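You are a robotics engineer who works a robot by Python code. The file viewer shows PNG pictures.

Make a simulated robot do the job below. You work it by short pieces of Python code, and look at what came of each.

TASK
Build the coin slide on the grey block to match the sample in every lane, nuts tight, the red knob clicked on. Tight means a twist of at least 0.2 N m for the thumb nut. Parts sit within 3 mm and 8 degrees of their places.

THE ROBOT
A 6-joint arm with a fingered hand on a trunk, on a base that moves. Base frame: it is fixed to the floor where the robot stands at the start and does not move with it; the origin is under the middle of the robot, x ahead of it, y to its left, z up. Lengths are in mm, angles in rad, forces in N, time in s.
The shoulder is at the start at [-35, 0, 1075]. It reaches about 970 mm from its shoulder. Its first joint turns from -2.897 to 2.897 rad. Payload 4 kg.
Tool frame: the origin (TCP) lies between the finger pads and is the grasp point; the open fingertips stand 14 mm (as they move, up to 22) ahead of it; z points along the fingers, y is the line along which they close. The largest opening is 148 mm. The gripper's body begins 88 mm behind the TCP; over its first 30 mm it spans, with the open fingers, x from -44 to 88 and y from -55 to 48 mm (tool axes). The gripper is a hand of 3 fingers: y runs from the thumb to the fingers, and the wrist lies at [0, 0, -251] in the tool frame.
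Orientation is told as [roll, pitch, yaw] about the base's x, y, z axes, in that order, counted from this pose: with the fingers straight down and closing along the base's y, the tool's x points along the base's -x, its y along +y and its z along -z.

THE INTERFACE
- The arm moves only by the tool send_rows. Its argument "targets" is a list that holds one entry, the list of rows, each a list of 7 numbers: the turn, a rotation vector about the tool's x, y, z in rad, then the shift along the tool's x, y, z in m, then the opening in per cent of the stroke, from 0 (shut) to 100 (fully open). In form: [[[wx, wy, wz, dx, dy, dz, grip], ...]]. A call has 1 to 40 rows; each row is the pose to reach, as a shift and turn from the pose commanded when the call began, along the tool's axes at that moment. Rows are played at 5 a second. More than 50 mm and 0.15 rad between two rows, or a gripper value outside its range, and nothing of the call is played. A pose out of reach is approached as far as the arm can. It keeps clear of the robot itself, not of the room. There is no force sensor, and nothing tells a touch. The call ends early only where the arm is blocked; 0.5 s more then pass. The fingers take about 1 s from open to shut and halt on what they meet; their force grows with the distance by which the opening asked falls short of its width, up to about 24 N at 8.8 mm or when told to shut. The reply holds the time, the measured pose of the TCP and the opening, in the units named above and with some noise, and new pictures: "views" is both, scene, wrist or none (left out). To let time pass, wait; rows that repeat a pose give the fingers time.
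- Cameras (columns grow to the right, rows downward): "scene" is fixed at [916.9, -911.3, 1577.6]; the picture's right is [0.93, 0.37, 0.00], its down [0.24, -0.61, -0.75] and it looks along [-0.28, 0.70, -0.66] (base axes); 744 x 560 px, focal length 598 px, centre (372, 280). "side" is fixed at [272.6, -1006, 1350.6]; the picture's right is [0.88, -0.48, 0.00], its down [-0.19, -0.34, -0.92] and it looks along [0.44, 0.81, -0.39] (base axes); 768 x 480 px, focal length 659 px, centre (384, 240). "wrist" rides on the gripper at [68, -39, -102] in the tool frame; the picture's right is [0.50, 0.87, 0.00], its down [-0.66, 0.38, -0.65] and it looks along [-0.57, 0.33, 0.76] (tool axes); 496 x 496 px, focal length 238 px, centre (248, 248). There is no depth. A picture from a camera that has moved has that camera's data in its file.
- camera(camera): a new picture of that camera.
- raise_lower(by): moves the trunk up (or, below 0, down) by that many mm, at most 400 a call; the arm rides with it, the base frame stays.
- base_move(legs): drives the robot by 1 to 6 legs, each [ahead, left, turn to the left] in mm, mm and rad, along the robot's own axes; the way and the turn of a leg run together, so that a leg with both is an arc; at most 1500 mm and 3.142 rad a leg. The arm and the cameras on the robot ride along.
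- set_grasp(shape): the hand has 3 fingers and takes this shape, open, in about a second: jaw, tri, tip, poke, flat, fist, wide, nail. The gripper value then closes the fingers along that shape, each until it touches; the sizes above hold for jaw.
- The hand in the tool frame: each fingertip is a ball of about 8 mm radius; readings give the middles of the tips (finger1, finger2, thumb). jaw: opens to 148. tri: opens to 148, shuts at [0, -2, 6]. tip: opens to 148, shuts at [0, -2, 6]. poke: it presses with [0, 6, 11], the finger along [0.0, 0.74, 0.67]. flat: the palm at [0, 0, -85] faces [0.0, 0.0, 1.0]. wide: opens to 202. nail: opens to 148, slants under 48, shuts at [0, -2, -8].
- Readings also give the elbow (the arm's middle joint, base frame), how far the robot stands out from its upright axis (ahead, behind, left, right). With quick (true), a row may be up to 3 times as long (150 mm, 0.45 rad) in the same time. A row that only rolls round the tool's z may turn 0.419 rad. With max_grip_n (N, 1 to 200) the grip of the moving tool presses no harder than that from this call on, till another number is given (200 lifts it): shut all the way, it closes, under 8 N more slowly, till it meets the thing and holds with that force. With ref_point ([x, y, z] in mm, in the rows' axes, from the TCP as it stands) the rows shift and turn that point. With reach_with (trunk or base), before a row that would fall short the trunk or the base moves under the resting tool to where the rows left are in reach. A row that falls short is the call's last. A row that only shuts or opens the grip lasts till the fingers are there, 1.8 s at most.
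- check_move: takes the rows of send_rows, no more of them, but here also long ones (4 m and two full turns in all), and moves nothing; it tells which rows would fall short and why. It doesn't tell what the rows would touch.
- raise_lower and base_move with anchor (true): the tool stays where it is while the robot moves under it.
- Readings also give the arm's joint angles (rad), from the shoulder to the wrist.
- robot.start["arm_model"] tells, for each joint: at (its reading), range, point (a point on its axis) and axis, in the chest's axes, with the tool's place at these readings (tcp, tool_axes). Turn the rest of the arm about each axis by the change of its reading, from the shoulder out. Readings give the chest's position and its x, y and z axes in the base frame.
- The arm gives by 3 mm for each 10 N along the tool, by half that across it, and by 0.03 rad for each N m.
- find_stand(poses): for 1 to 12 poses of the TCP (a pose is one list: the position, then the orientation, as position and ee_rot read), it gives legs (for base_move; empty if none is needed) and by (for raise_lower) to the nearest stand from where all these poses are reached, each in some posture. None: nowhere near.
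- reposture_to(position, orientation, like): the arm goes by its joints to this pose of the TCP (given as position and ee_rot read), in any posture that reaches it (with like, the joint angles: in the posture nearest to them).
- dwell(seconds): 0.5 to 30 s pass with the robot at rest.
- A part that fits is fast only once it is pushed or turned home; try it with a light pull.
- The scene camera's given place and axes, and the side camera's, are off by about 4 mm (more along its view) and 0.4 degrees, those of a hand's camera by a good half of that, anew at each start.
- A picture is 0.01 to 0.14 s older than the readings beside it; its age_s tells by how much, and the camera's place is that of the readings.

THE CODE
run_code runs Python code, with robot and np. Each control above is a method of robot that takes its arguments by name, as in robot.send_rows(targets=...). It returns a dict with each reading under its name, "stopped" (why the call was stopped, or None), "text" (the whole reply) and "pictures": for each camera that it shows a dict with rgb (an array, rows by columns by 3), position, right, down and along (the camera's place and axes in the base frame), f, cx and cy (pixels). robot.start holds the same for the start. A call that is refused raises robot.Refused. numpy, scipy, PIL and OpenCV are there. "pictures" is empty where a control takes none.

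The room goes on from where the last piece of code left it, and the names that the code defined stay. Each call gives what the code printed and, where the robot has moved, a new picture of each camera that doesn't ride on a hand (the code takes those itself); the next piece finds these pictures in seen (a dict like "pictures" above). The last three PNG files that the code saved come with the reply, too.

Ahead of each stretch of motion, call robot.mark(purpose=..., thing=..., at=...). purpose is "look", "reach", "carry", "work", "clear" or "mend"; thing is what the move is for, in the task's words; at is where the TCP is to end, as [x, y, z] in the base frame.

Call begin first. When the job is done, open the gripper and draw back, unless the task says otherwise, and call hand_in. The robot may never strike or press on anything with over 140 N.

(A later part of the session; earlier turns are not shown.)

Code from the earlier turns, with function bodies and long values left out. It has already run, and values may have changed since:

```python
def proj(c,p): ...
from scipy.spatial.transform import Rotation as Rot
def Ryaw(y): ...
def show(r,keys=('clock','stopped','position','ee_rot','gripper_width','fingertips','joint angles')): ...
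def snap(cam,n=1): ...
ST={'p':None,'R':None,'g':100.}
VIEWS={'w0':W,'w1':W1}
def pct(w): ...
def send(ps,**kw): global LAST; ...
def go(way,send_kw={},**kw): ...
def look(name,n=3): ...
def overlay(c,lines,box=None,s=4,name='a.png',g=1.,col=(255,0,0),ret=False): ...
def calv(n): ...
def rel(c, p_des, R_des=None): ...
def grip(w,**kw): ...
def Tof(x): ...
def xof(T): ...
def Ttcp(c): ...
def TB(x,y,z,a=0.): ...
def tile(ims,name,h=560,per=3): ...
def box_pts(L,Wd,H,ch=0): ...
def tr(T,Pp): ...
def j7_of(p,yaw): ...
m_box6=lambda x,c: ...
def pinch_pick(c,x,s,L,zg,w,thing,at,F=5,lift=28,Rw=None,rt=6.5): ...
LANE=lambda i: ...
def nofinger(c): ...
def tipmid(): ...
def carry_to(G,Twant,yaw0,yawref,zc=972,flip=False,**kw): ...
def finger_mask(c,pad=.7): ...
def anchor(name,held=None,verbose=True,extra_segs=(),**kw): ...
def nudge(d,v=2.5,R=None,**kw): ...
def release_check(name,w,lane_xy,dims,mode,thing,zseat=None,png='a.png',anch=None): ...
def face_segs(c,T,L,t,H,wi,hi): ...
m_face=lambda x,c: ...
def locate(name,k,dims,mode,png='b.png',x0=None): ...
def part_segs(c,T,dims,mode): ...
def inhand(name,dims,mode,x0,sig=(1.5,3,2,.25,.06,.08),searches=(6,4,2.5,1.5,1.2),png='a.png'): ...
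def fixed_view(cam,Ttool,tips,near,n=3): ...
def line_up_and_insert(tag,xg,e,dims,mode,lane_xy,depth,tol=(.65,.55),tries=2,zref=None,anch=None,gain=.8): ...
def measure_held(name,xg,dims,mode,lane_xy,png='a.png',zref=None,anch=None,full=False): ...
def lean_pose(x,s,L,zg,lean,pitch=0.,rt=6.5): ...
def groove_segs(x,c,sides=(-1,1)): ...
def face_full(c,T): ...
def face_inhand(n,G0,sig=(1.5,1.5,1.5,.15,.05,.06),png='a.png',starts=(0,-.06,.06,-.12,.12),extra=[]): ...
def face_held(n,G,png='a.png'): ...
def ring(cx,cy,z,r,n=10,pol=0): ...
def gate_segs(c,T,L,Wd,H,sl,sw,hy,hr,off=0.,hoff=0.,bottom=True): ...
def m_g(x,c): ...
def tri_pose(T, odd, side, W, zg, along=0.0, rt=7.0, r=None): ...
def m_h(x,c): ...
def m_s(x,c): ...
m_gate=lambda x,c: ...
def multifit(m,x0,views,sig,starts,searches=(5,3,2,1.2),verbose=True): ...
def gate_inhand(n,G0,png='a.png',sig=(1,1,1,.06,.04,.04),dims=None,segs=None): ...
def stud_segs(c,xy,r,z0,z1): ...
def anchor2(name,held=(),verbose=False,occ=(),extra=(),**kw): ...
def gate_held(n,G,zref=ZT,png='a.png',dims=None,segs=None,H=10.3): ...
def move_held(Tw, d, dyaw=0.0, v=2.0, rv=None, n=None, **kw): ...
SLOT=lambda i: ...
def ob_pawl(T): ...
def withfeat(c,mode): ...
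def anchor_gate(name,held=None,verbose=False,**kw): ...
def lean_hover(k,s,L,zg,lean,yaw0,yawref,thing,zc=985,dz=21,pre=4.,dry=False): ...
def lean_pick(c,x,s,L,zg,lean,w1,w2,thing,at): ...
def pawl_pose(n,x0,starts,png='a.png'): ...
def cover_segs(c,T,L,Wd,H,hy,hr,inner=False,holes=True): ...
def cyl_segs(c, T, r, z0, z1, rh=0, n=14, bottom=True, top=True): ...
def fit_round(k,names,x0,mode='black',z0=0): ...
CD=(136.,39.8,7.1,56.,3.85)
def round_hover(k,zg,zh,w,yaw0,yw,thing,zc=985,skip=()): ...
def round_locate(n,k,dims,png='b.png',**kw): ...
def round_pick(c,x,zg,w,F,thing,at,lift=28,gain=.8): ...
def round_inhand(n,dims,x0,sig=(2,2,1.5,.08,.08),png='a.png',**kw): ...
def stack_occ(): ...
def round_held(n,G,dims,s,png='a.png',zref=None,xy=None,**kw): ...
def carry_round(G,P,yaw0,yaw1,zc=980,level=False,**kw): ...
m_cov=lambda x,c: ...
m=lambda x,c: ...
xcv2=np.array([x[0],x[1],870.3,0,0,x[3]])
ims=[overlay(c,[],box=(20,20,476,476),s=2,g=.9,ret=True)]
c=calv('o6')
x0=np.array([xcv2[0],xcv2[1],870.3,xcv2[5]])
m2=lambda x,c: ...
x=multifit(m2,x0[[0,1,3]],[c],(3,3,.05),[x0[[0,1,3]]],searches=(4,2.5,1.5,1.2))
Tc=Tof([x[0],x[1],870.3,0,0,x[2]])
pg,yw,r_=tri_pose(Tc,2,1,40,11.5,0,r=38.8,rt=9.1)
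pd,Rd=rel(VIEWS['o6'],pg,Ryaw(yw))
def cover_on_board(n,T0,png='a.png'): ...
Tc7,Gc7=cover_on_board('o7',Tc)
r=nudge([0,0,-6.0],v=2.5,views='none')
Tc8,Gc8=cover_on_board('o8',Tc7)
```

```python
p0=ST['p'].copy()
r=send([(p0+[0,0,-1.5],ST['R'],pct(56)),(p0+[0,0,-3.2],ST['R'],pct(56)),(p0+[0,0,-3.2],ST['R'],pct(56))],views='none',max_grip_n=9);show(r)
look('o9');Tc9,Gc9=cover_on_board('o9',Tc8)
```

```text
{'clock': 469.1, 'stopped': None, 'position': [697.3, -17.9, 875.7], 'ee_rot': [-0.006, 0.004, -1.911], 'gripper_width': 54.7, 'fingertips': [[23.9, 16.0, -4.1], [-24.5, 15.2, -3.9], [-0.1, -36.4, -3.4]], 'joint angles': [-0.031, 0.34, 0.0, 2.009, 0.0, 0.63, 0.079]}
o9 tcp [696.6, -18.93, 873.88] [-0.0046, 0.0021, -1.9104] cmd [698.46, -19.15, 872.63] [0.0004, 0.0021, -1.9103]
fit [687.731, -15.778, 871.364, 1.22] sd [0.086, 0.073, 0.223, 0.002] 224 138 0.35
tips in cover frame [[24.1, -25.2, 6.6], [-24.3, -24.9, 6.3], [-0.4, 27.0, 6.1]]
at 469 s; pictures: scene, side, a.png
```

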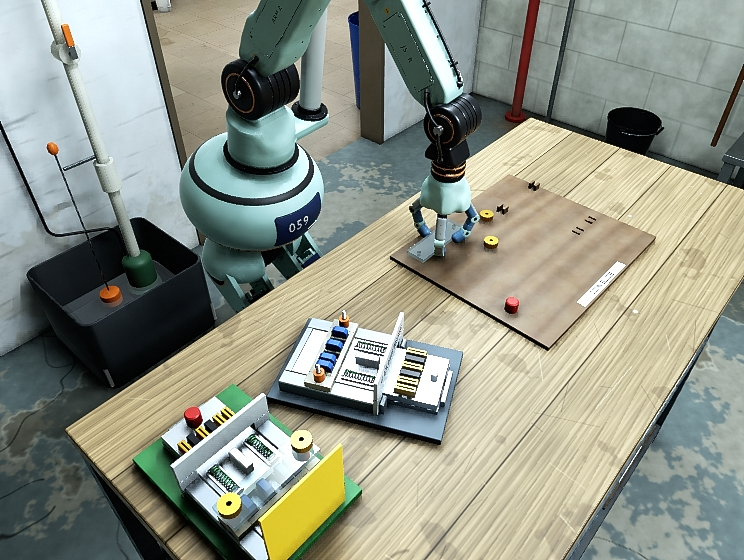

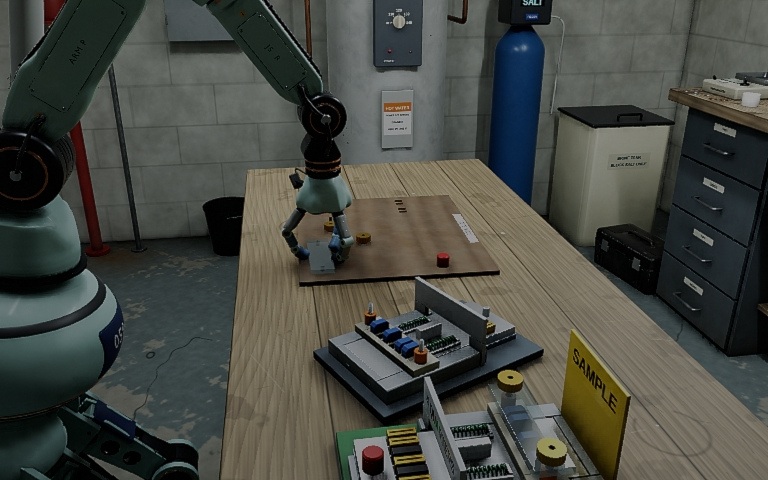

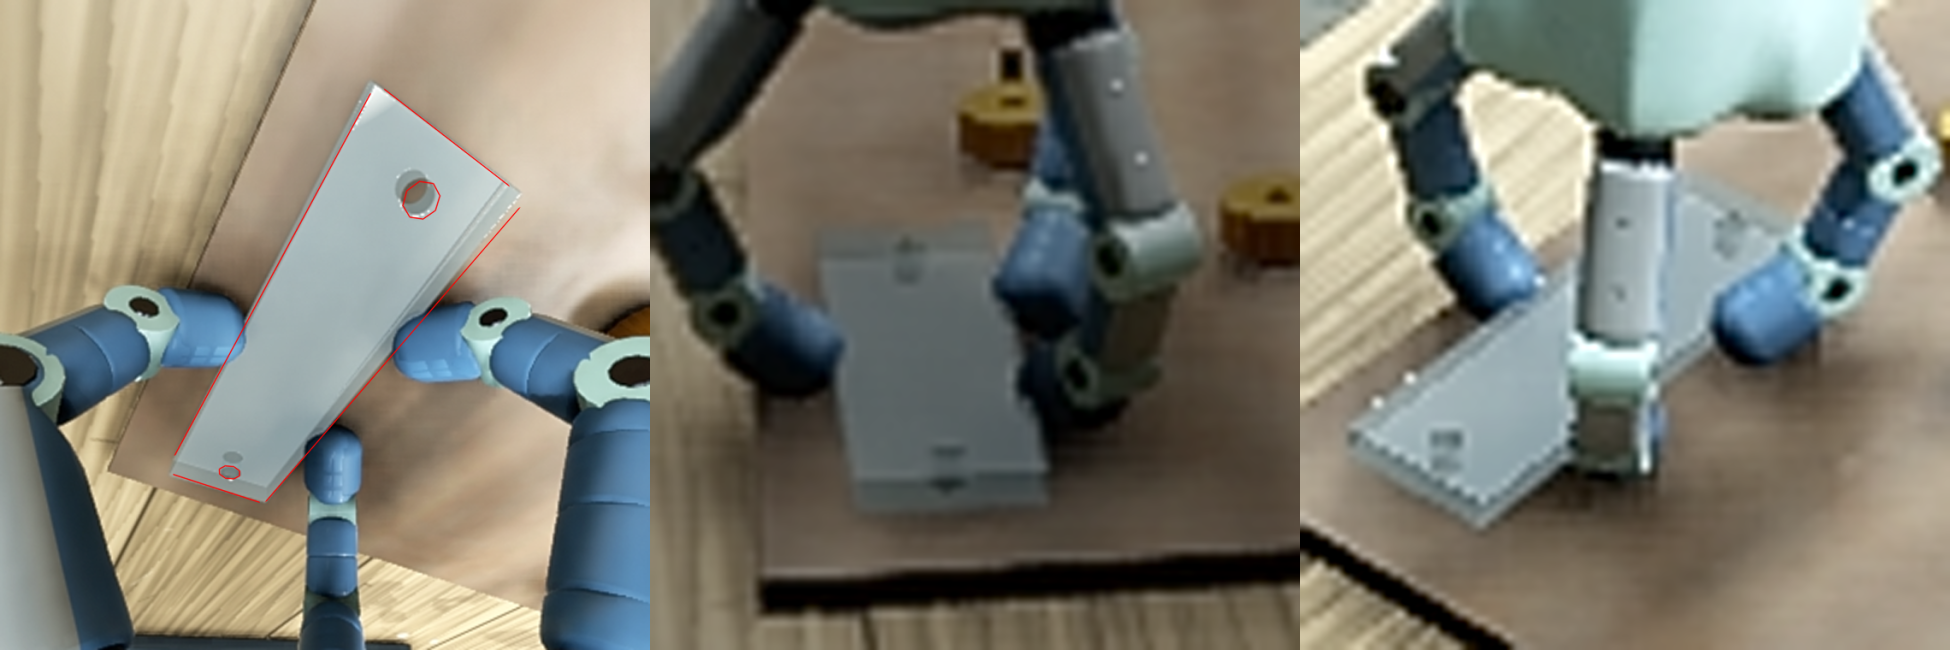

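```python
G9=gate_inhand('o9',Gc9,png='a.png',sig=(3,3,3,.15,.05,.05),dims=CD,segs=cover_segs)
G9=gate_inhand('o9',G9,png='a.png',sig=(3,3,3,.15,.05,.05),dims=CD,segs=cover_segs)
overlay(calv('o9'),[],box=(120,40,380,340),s=4,g=1.1,name='b.png')
print(xof(G9))
```

```text
fit [-0.153, -0.267, -1.703, 0.037, 0.03, -0.001] sd [0.071, 0.103, 0.233, 0.015, 0.004, 0.002] 290 214 0.23
world [687.929, -16.013, 869.661, 0.037, 0.03, 1.219] tips [[24.1, -24.5, 9.9], [-24.3, -24.4, 8.2], [-0.5, 27.5, 6.8]]
a.png box 60 40 440 400 scale 2.4
fit [-0.002, -0.008, -0.029, -0.002, 0.001, -0.0] sd [0.069, 0.109, 0.231, 0.015, 0.004, 0.002] 292 216 0.23
world [687.934, -16.017, 869.632, 0.036, 0.031, 1.219] tips [[24.1, -24.5, 9.9], [-24.3, -24.4, 8.2], [-0.5, 27.5, 6.8]]
a.png box 60 40 440 400 scale 2.4
b.png box 120 40 380 340 scale 4
[-0.1 -9.1  4.3 -3.1 -0.   0. ]
at 469 s; pictures: a.png, b.png
```

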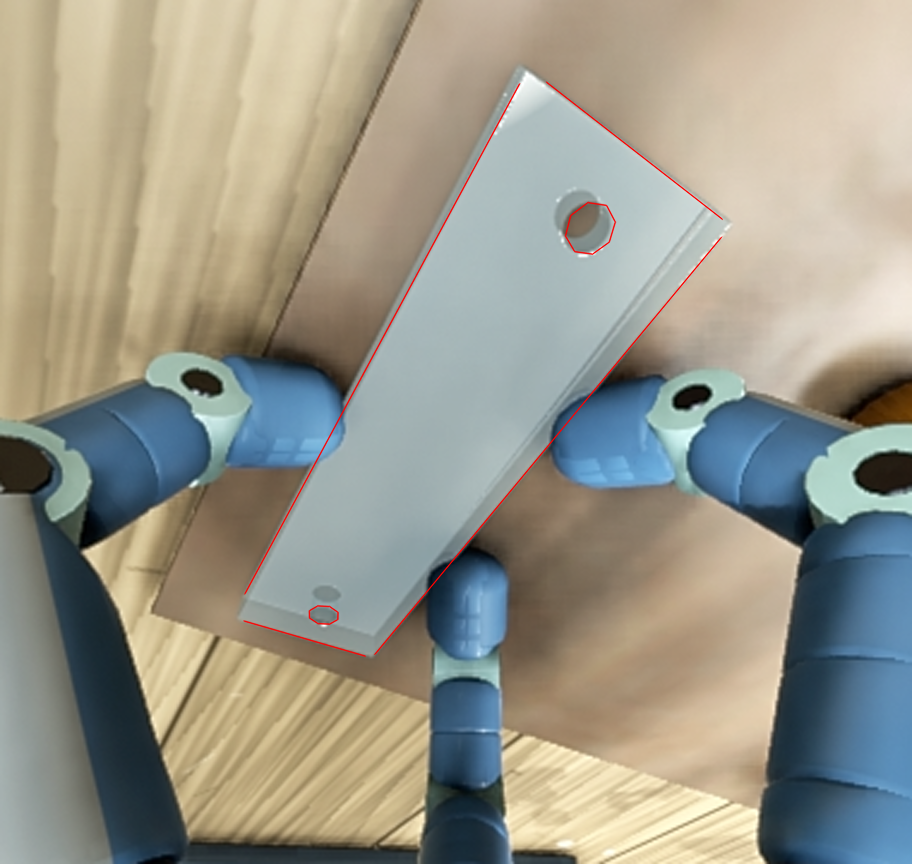

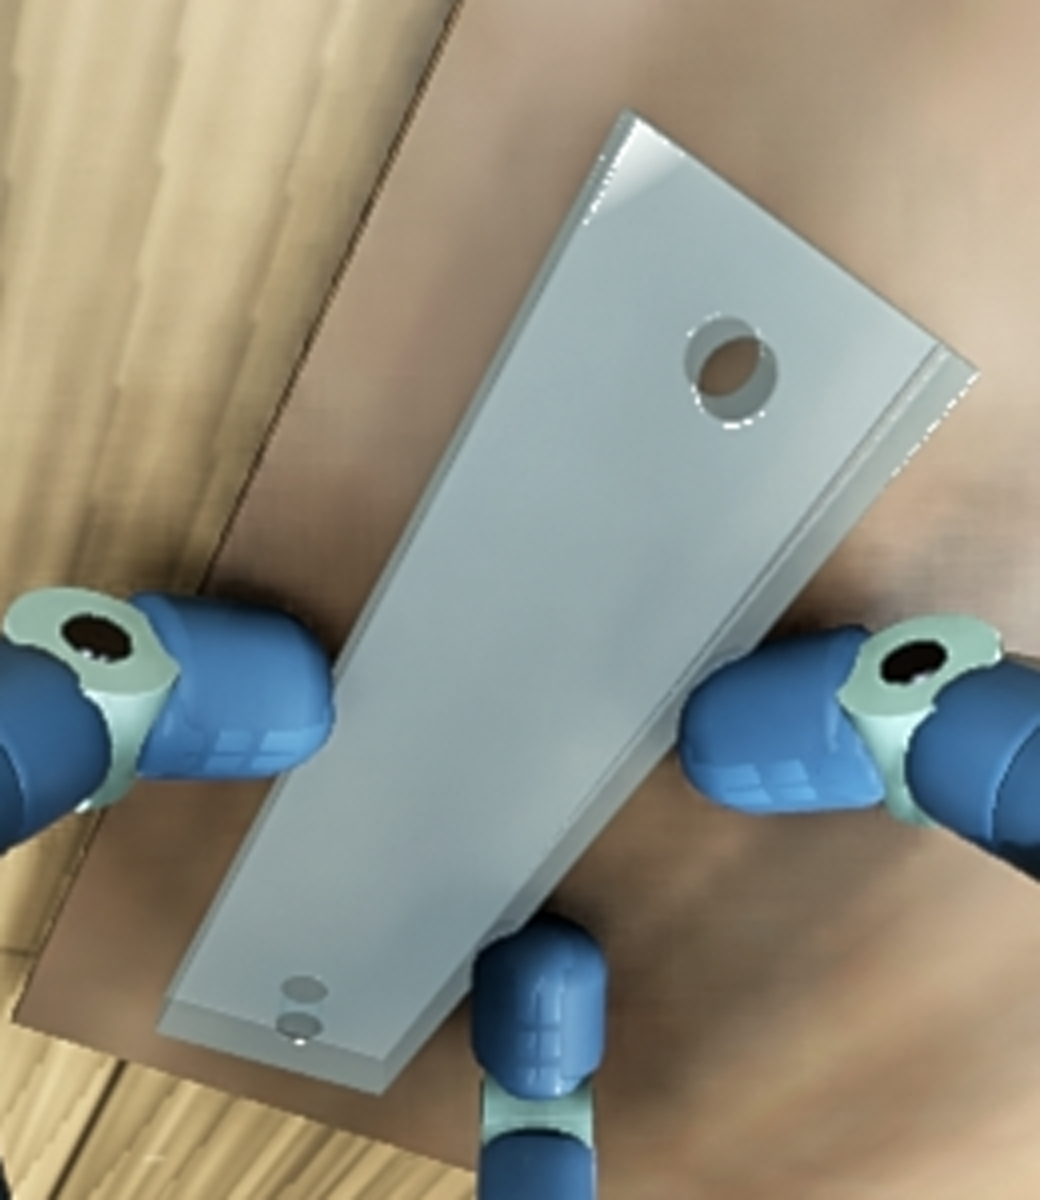

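```python
from scipy.optimize import least_squares
c=calv('o9');L,Wd,H,hy,hr=CD
def pnp(c,T0,obs):
    P=np.array([o[0] for o in obs],float);U=np.array([o[1] for o in obs],float)
    f=lambda x:(proj(c,tr(T0@Tof(x),P))-U).ravel()
    s=least_squares(f,np.zeros(6),x_scale=[1,1,1,.02,.02,.02]);print('res',f(s.x).round(1).tolist());return T0@Tof(s.x)
q=lambda a,b:(120+a/4,40+b/4)
obs=[((hy,0,0),q(724,357)),((hy,0,H),q(735,381)),((-hy,0,0),q(304,990)),((-hy,0,H),q(298,1025)),((L/2,Wd/2,H),q(632,110)),((L/2,-Wd/2,H),q(979,372)),((-L/2,Wd/2,H),q(157,1030)),((-L/2,-Wd/2,H),q(380,1096)),((L/2,-Wd/2,0),q(938,343)),((-L/2,Wd/2,0),q(168,995)),((-L/2,-Wd/2,0),q(386,1058))]
T9=pnp(c,Tc9,obs);print(xof(T9).round(3).tolist());G9=np.linalg.inv(Ttcp(VIEWS['o9']))@T9
print('tips',tr(np.linalg.inv(G9),VIEWS['o9']['tips']).round(1).tolist())
print(tr(T9,box_pts(L,Wd,H)).round(1))
overlay(c,[[P,Q] for P,Q,p in cover_segs(c,T9,*CD)],box=(120,40,380,340),s=4,g=1.1,name='b.png')
```

```text
res [-1.3, -0.2, -0.3, -0.8, 0.3, -0.1, 0.5, -0.2, 0.4, 0.8, -0.9, -0.9, -0.4, 0.3, 0.5, -0.7, 2.2, 1.1, -0.6, 0.3, -0.4, 0.3]
[687.156, -15.554, 870.496, 0.041, 0.011, 1.234]
tips [[23.7, -25.8, 8.8], [-24.7, -24.9, 7.9], [-0.1, 26.6, 5.8]]
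[[683.5 -86.3 870.4]
 [645.9 -73.2 872.1]
 [728.4  42.1 868.9]
 [690.8  55.2 870.6]
 [728.7  42.  876. ]
 [691.1  55.2 877.7]
 [728.7  42.  876. ]
 [691.1  55.2 877.7]
 [683.8 -86.3 877.5]
 [646.2 -73.2 879.2]
 [683.8 -86.3 877.5]
 [646.2 -73.2 879.2]]
b.png box 120 40 380 340 scale 4
at 469 s; pictures: b.png
```

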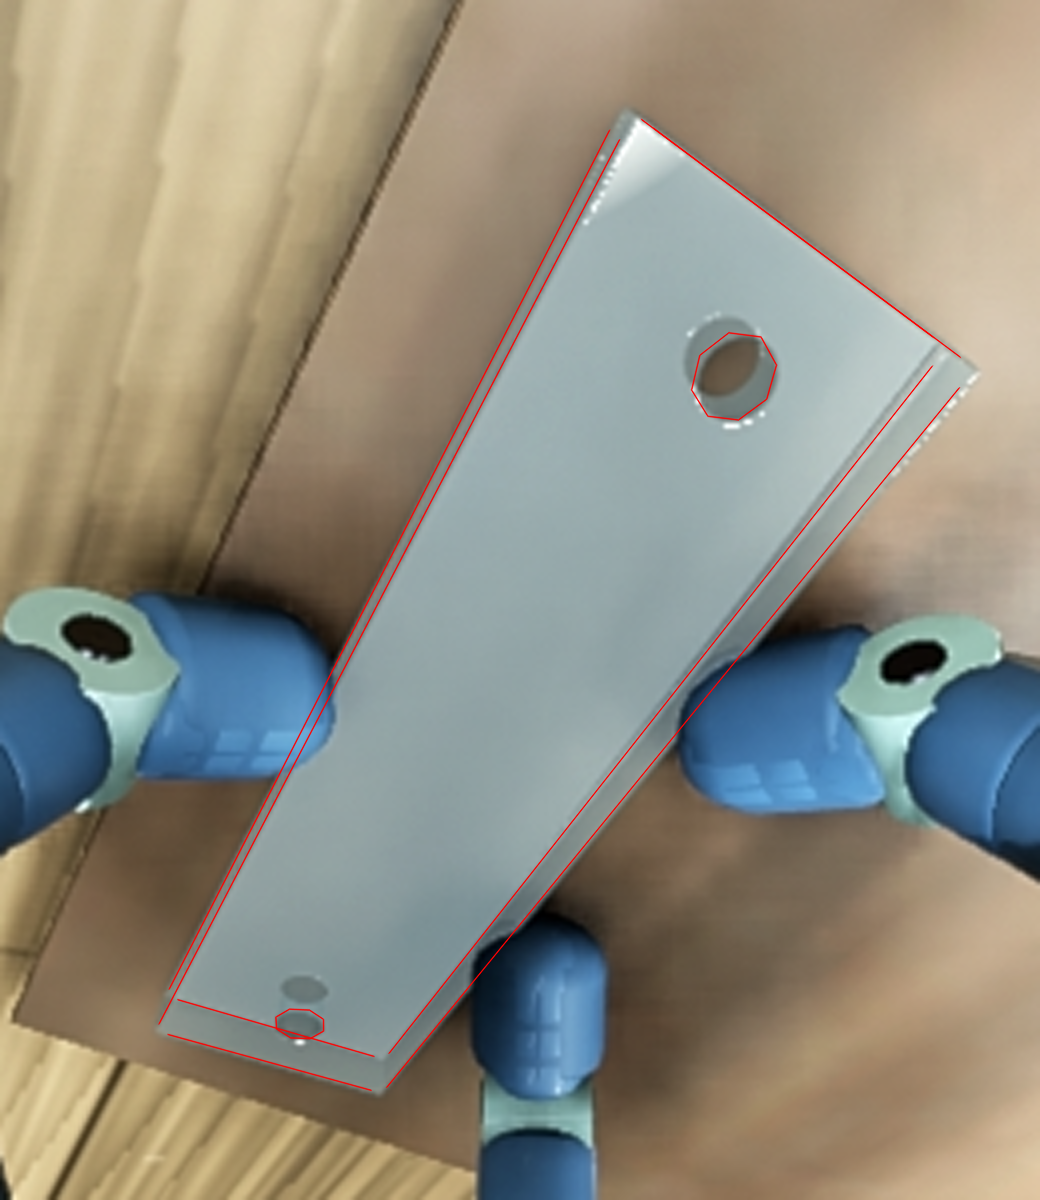

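```python
p0=ST['p'].copy()
r=send([(p0+[0,0,-1.0],ST['R'],pct(48)),(p0+[0,0,-2.2],ST['R'],pct(48)),(p0+[0,0,-2.2],ST['R'],pct(48)),(p0+[0,0,-2.2],ST['R'],pct(48))],views='none',max_grip_n=7);show(r)
look('o10')
segsI=lambda c,T,*d:cover_segs(c,T,*d,inner=True)
def cov_view(n,G0):
    G=gate_inhand(n,G0,png=None,sig=(3,3,3,.15,.05,.05),dims=CD,segs=segsI)
    c=calv(n);Tw=Ttcp(VIEWS[n])@G
    ims=[overlay(c,[[P,Q] for P,Q,p in cover_segs(c,Tw,*CD)],box=(110,30,400,350),s=3,g=1.1,ret=True)]
    for k in ('side','scene'):
        k=calv(snap(k,5));u,v=proj(k,ST['p']);ims.append(overlay(k,[],box=(u-40,v-45,u+40,v+35),s=9,ret=True,g=.8))
    tile(ims,'a.png',h=650,per=3);overlay(c,[],box=(110,30,400,350),s=3.5,g=1.1,name='b.png')
    return G
G10=cov_view('o10',G9)
```

```text
{'clock': 470.4, 'stopped': None, 'position': [698.7, -17.4, 872.3], 'ee_rot': [-0.002, 0.006, -1.911], 'gripper_width': 51.1, 'fingertips': [[25.9, 17.0, -6.2], [-25.8, 16.6, -5.9], [0.0, -34.7, -4.6]], 'joint angles': [-0.033, 0.342, 0.0, 2.014, -0.002, 0.618, 0.08]}
o10 tcp [697.12, -16.83, 870.81] [-0.002, 0.0031, -1.9111] cmd [698.46, -19.15, 870.43] [0.0004, 0.0021, -1.9103]
fit [-0.114, -0.596, 3.443, 0.01, -0.007, -0.002] sd [0.05, 0.069, 0.172, 0.007, 0.003, 0.001] 439 422 0.09
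world [688.357, -13.763, 870.82, 0.048, 0.003, 1.231] tips [[25.9, -26.0, 7.6], [-25.8, -25.6, 6.9], [0.0, 25.6, 3.4]]
b.png box 110 30 400 350 scale 3.5
at 470 s; pictures: scene, side, a.png, b.png
```

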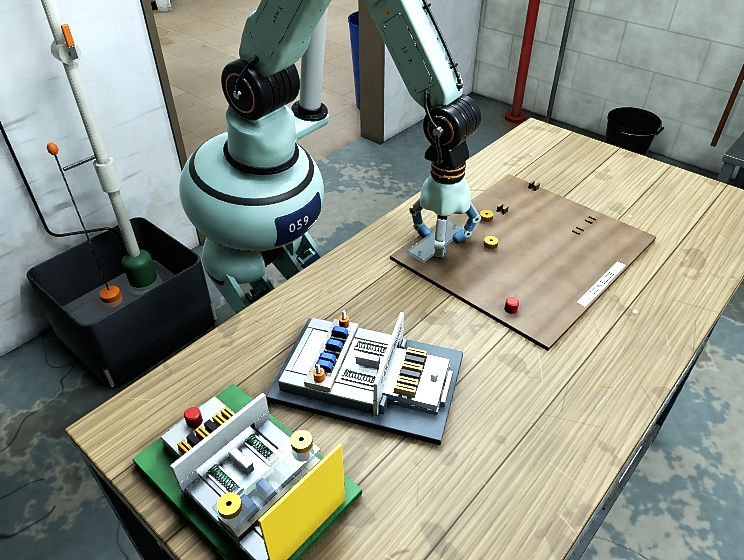

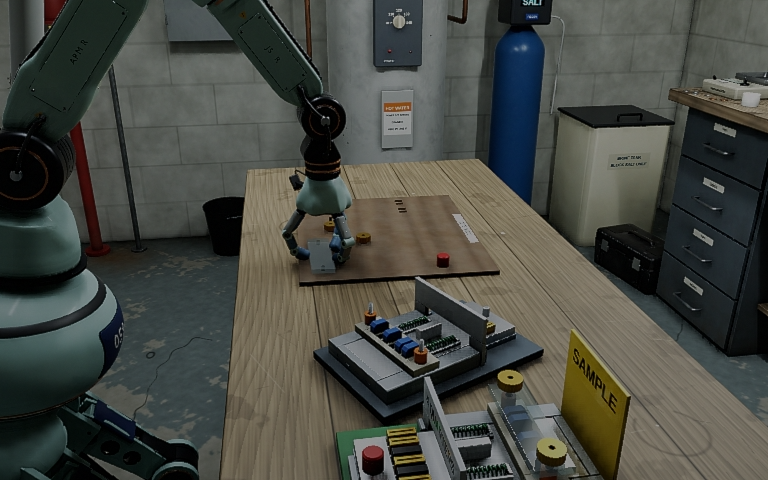

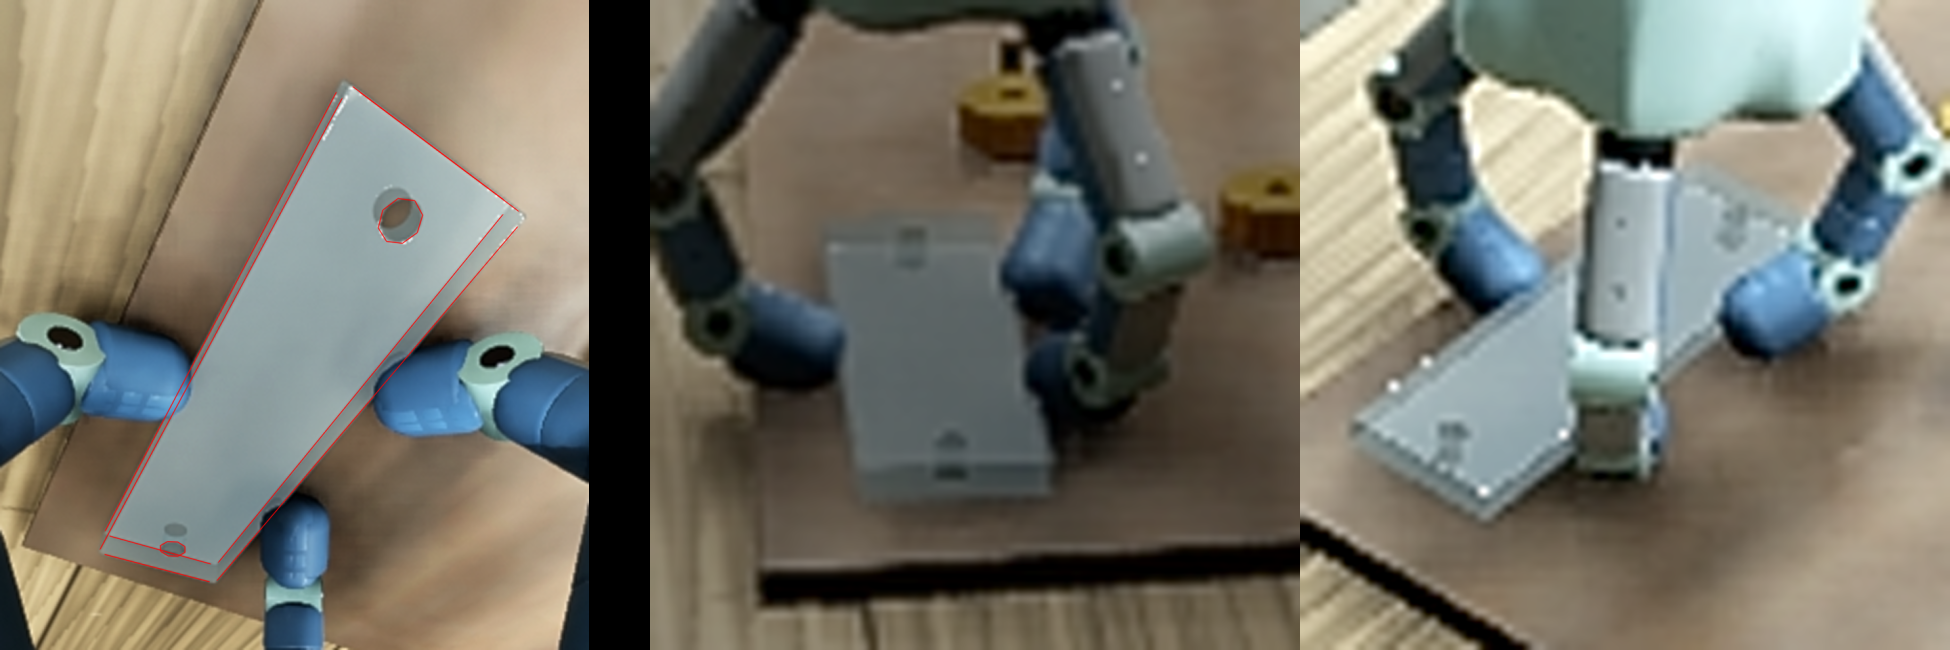

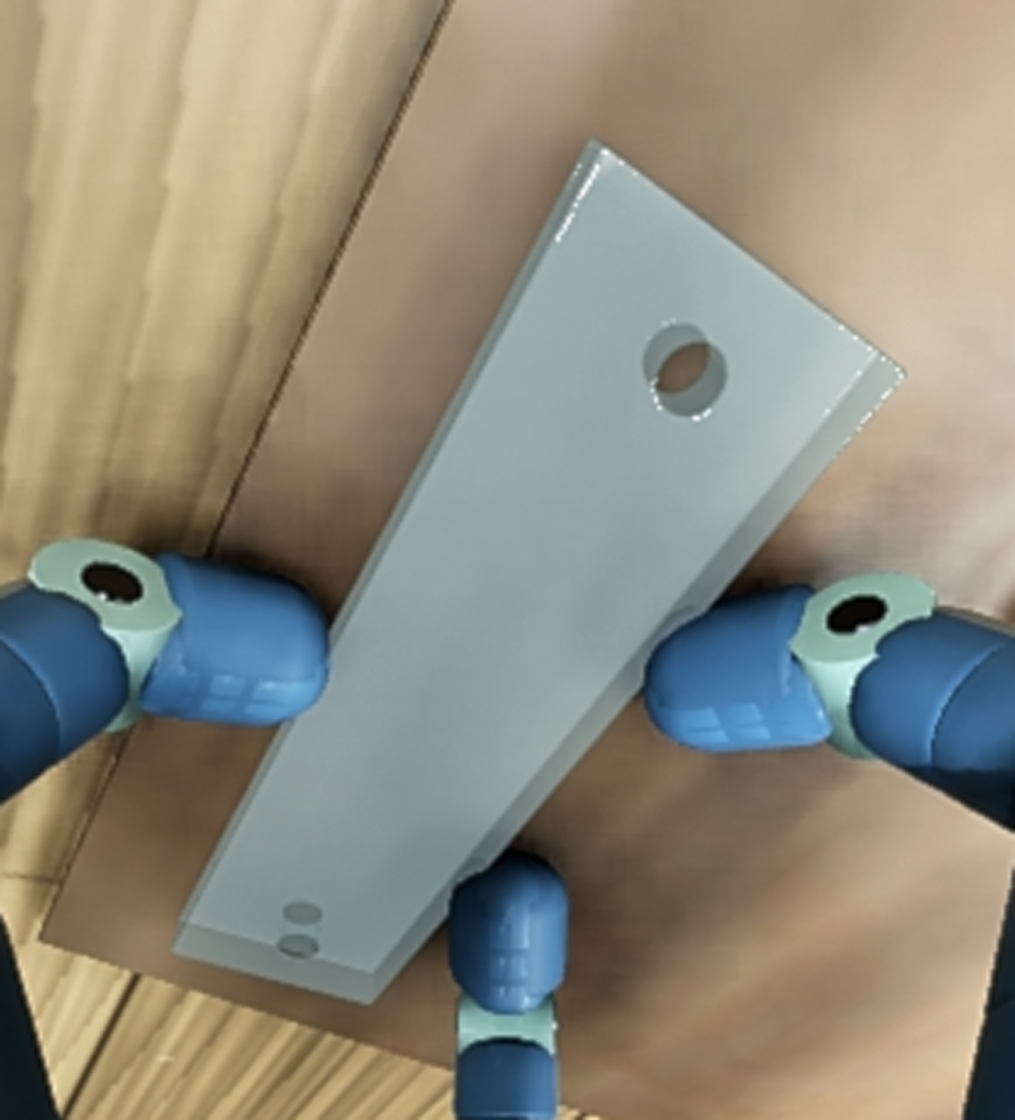

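```python
robot.mark(purpose='carry',thing='clear cover',at=TB(0,0,925)[:3,3].round(1).tolist())
r=send([(ST['p']+[0,0,z],ST['R'],ST['g']) for z in (4,9,14)],views='none');show(r)
look('o11');G11=cov_view('o11',G10)
```

```text
{'clock': 471.5, 'stopped': None, 'position': [698.5, -20.3, 883.8], 'ee_rot': [0.0, 0.006, -1.911], 'gripper_width': 50.1, 'fingertips': [[27.1, 17.7, -6.6], [-27.4, 16.4, -7.0], [-0.1, -34.3, -5.8]], 'joint angles': [-0.03, 0.318, 0.0, 2.007, 0.0, 0.648, 0.077]}
o11 tcp [698.27, -19.96, 884.78] [-0.0001, 0.0047, -1.9123] cmd [698.46, -19.15, 884.43] [0.0004, 0.0021, -1.9103]
fit [-0.236, -0.507, -1.638, 0.125, -0.006, -0.009] sd [0.054, 0.085, 0.194, 0.005, 0.003, 0.001] 547 517 0.11
world [689.833, -17.251, 883.11, 0.172, -0.004, 1.22] tips [[27.6, -24.5, 12.7], [-26.9, -23.7, 12.9], [-0.1, 26.3, 3.0]]
b.png box 110 30 400 350 scale 3.5
at 471 s; pictures: scene, side, a.png, b.png
```

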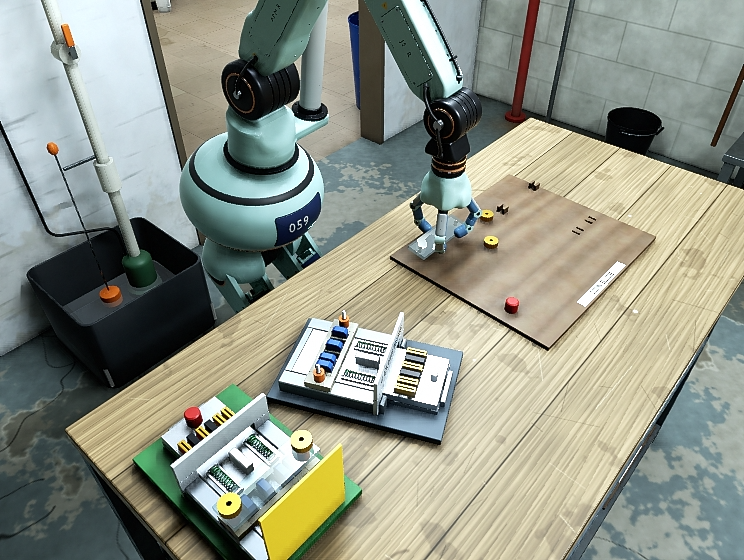

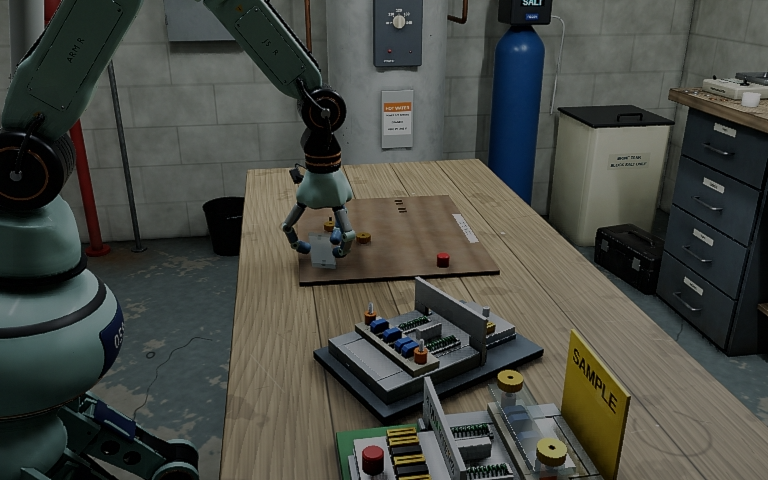

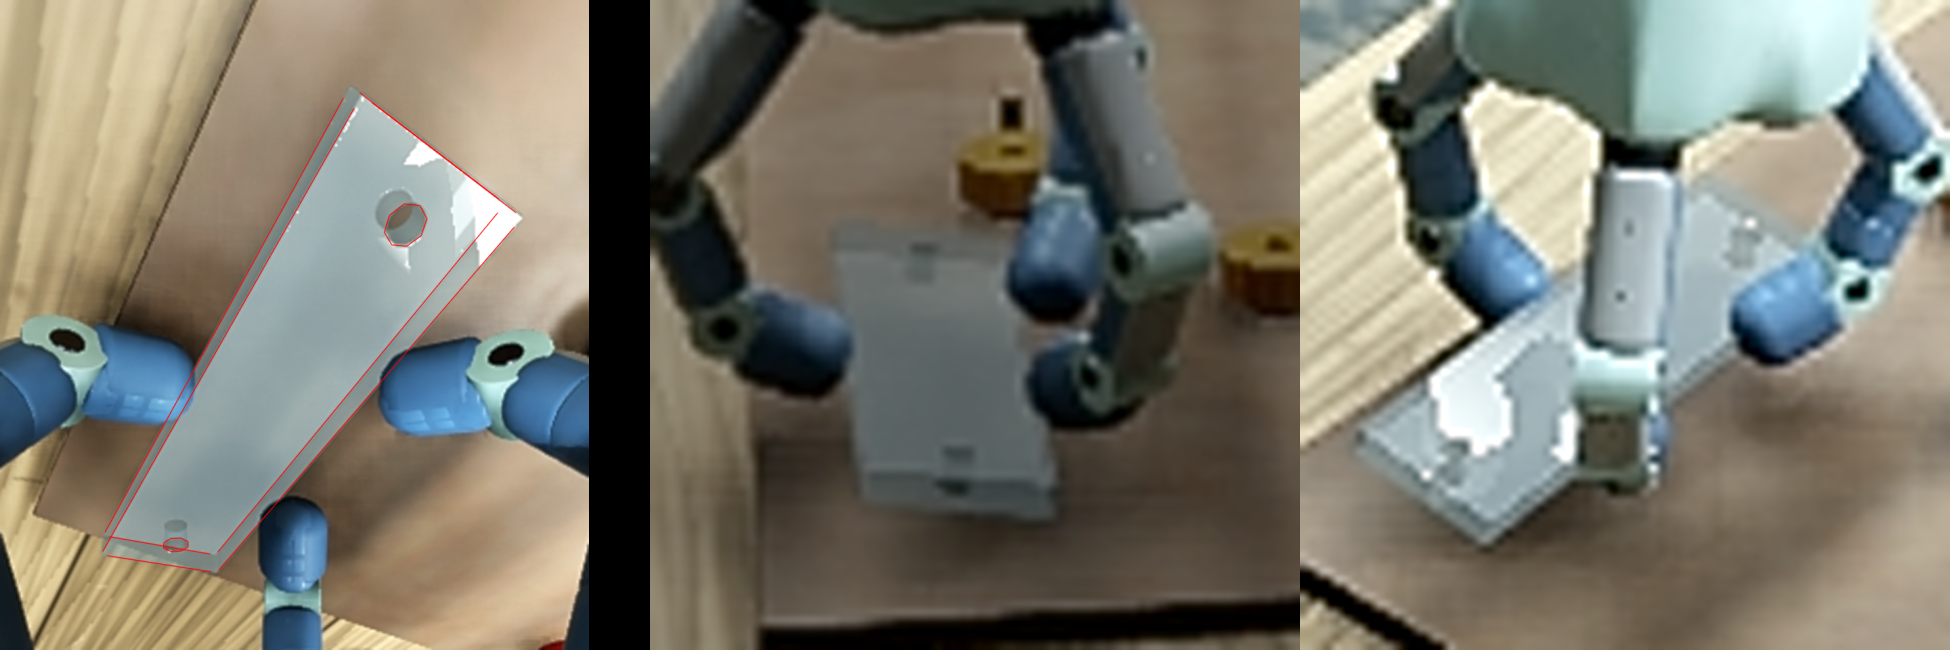

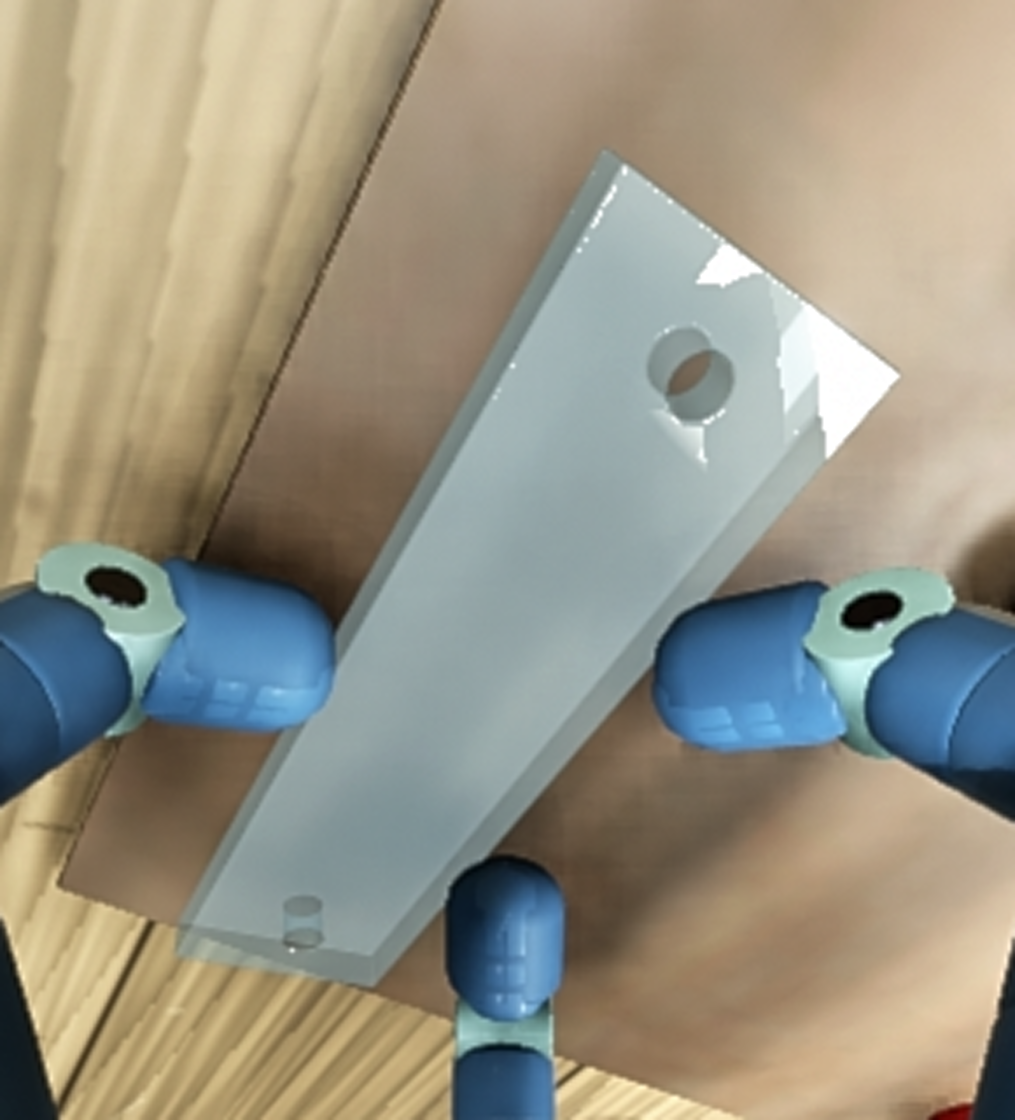

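```python
robot.mark(purpose='mend',thing='clear cover',at=[698.5,-19.2,870.0])
p0=ST['p'].copy()
r=send([(p0+[0,0,z],ST['R'],ST['g']) for z in (-4,-8,-11,-13,-14.5)]+[(p0+[0,0,-14.5],ST['R'],pct(43.5))]*5,views='none',max_grip_n=12);show(r)
look('o12');G12=cov_view('o12',G10)
```

```text
{'clock': 474.2, 'stopped': None, 'position': [698.8, -19.3, 872.0], 'ee_rot': [0.002, 0.006, -1.911], 'gripper_width': 45.1, 'fingertips': [[22.6, 17.1, -9.0], [-23.0, 16.3, -8.9], [-0.1, -35.0, -6.6]], 'joint angles': [-0.031, 0.344, 0.0, 2.012, -0.002, 0.613, 0.08]}
o12 tcp [698.91, -18.17, 870.2] [0.0037, 0.0036, -1.9095] cmd [698.46, -19.15, 869.93] [0.0004, 0.0021, -1.9103]
fit [-0.489, 0.23, 0.842, 0.01, -0.001, -0.007] sd [0.051, 0.072, 0.172, 0.007, 0.003, 0.001] 445 424 0.09
world [689.791, -15.503, 871.016, 0.053, 0.002, 1.226] tips [[23.2, -25.9, 9.8], [-22.4, -25.4, 9.4], [0.2, 25.8, 4.3]]
b.png box 110 30 400 350 scale 3.5
at 474 s; pictures: scene, side, a.png, b.png
```

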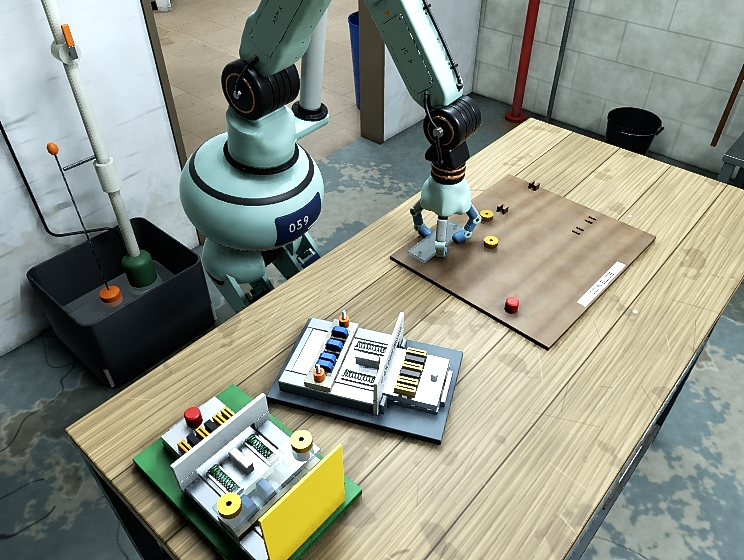

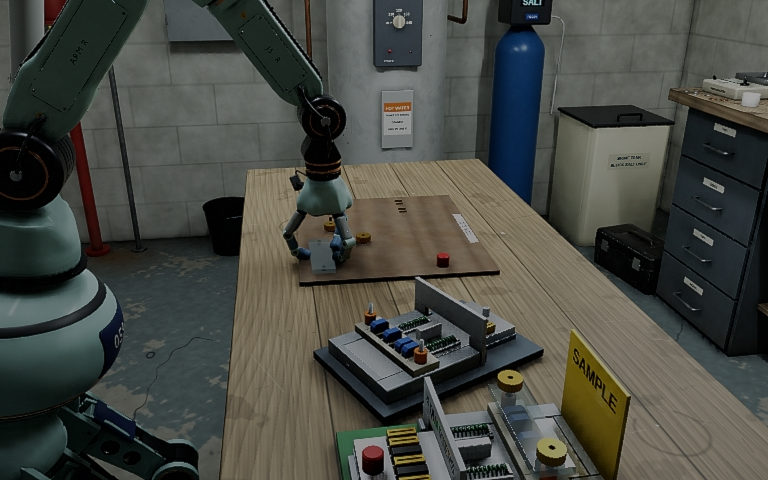

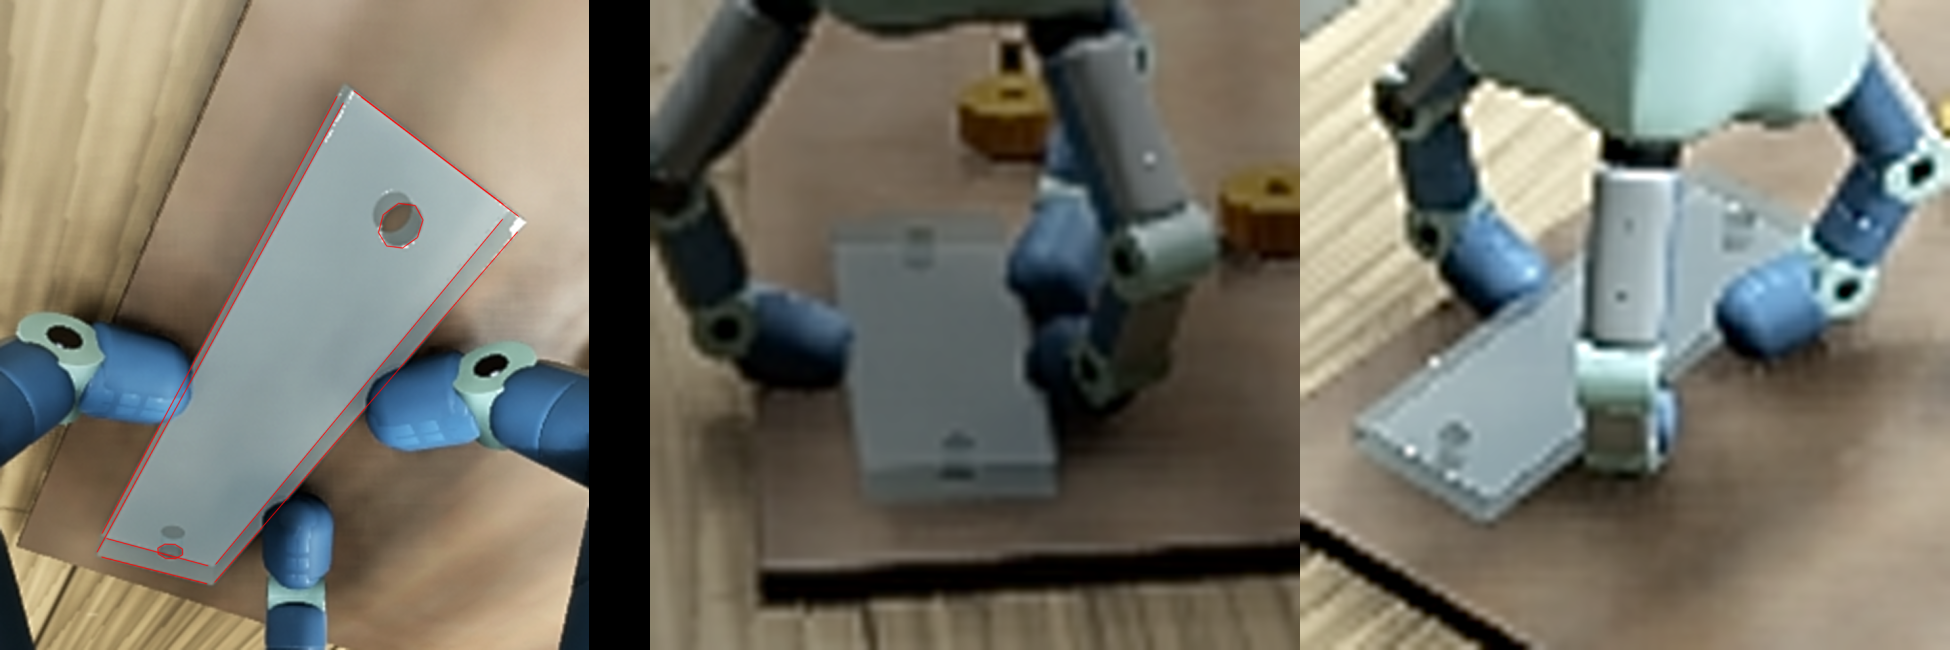

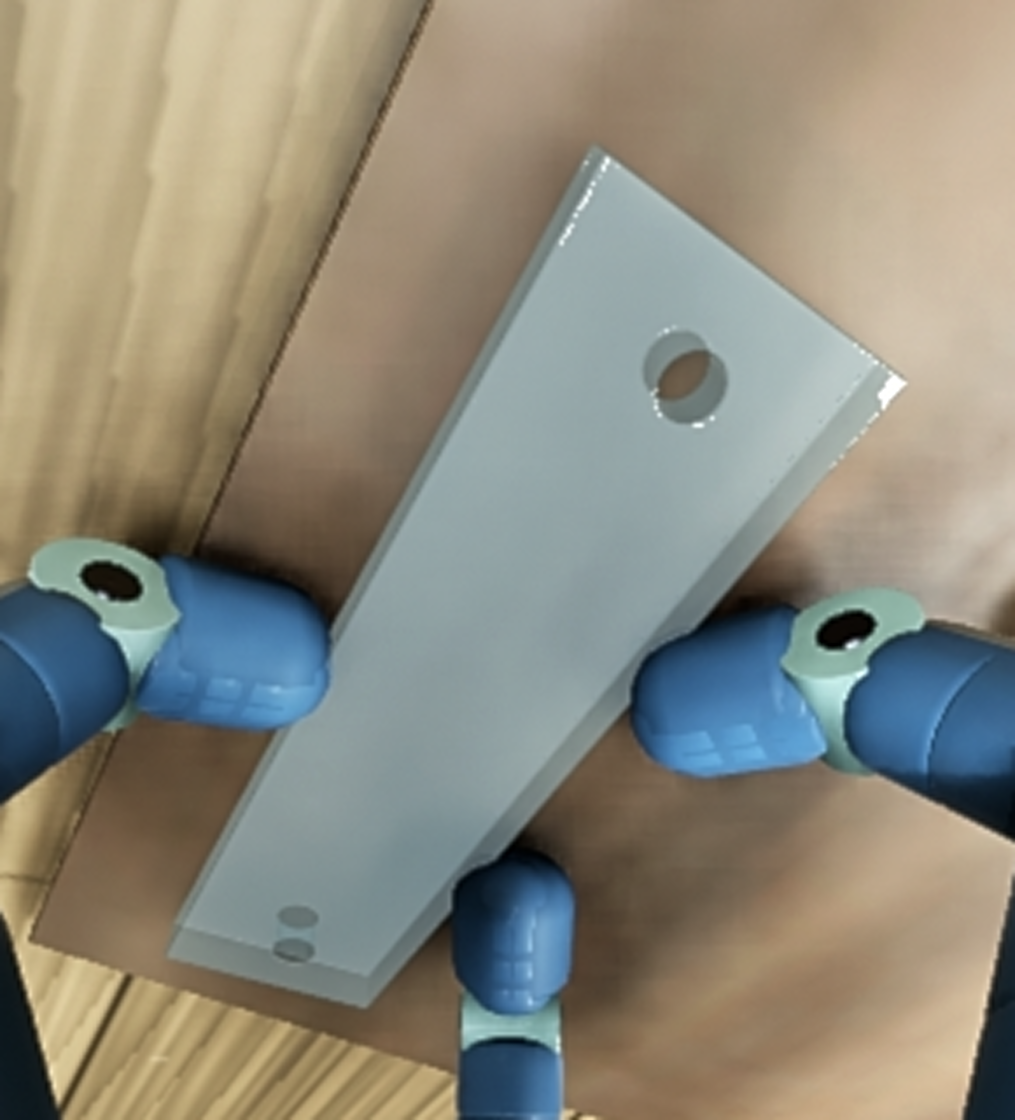

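```python
th=np.array([0,-35,-6.6]);p0=ST['p'].copy();Ra=ST['R'].copy();tw=p0+Ra@th
ps=[]
for a in (.025,.05,.075,.075):
    Rn=Ra@Rot.from_rotvec([a,0,0]).as_matrix();ps.append((tw-Rn@th,Rn,ST['g']))
r=send(ps,views='none');show(r)
look('o13');G13=cov_view('o13',G12@Tof([0,0,1,-.06,0,0]))
```

```text
{'clock': 475.1, 'stopped': None, 'position': [699.7, -18.9, 870.6], 'ee_rot': [-0.071, 0.003, -1.912], 'gripper_width': 46.1, 'fingertips': [[24.3, 15.7, -9.3], [-23.0, 16.3, -8.9], [-0.1, -35.0, -6.6]], 'joint angles': [-0.03, 0.38, 0.0, 1.951, 0.005, 0.714, 0.073]}
o13 tcp [699.18, -18.98, 870.37] [-0.0709, 0.003, -1.9119] cmd [697.9, -18.95, 867.33] [-0.0746, 0.0021, -1.9103]
fit [-0.055, 0.27, 0.073, 0.018, -0.0, -0.002] sd [0.049, 0.064, 0.16, 0.007, 0.003, 0.001] 439 420 0.11
world [690.005, -16.329, 872.971, 0.085, 0.003, 1.221] tips [[25.0, -25.1, 7.9], [-22.2, -26.1, 7.2], [0.2, 25.4, 4.3]]
b.png box 110 30 400 350 scale 3.5
at 475 s; pictures: scene, side, a.png, b.png
```

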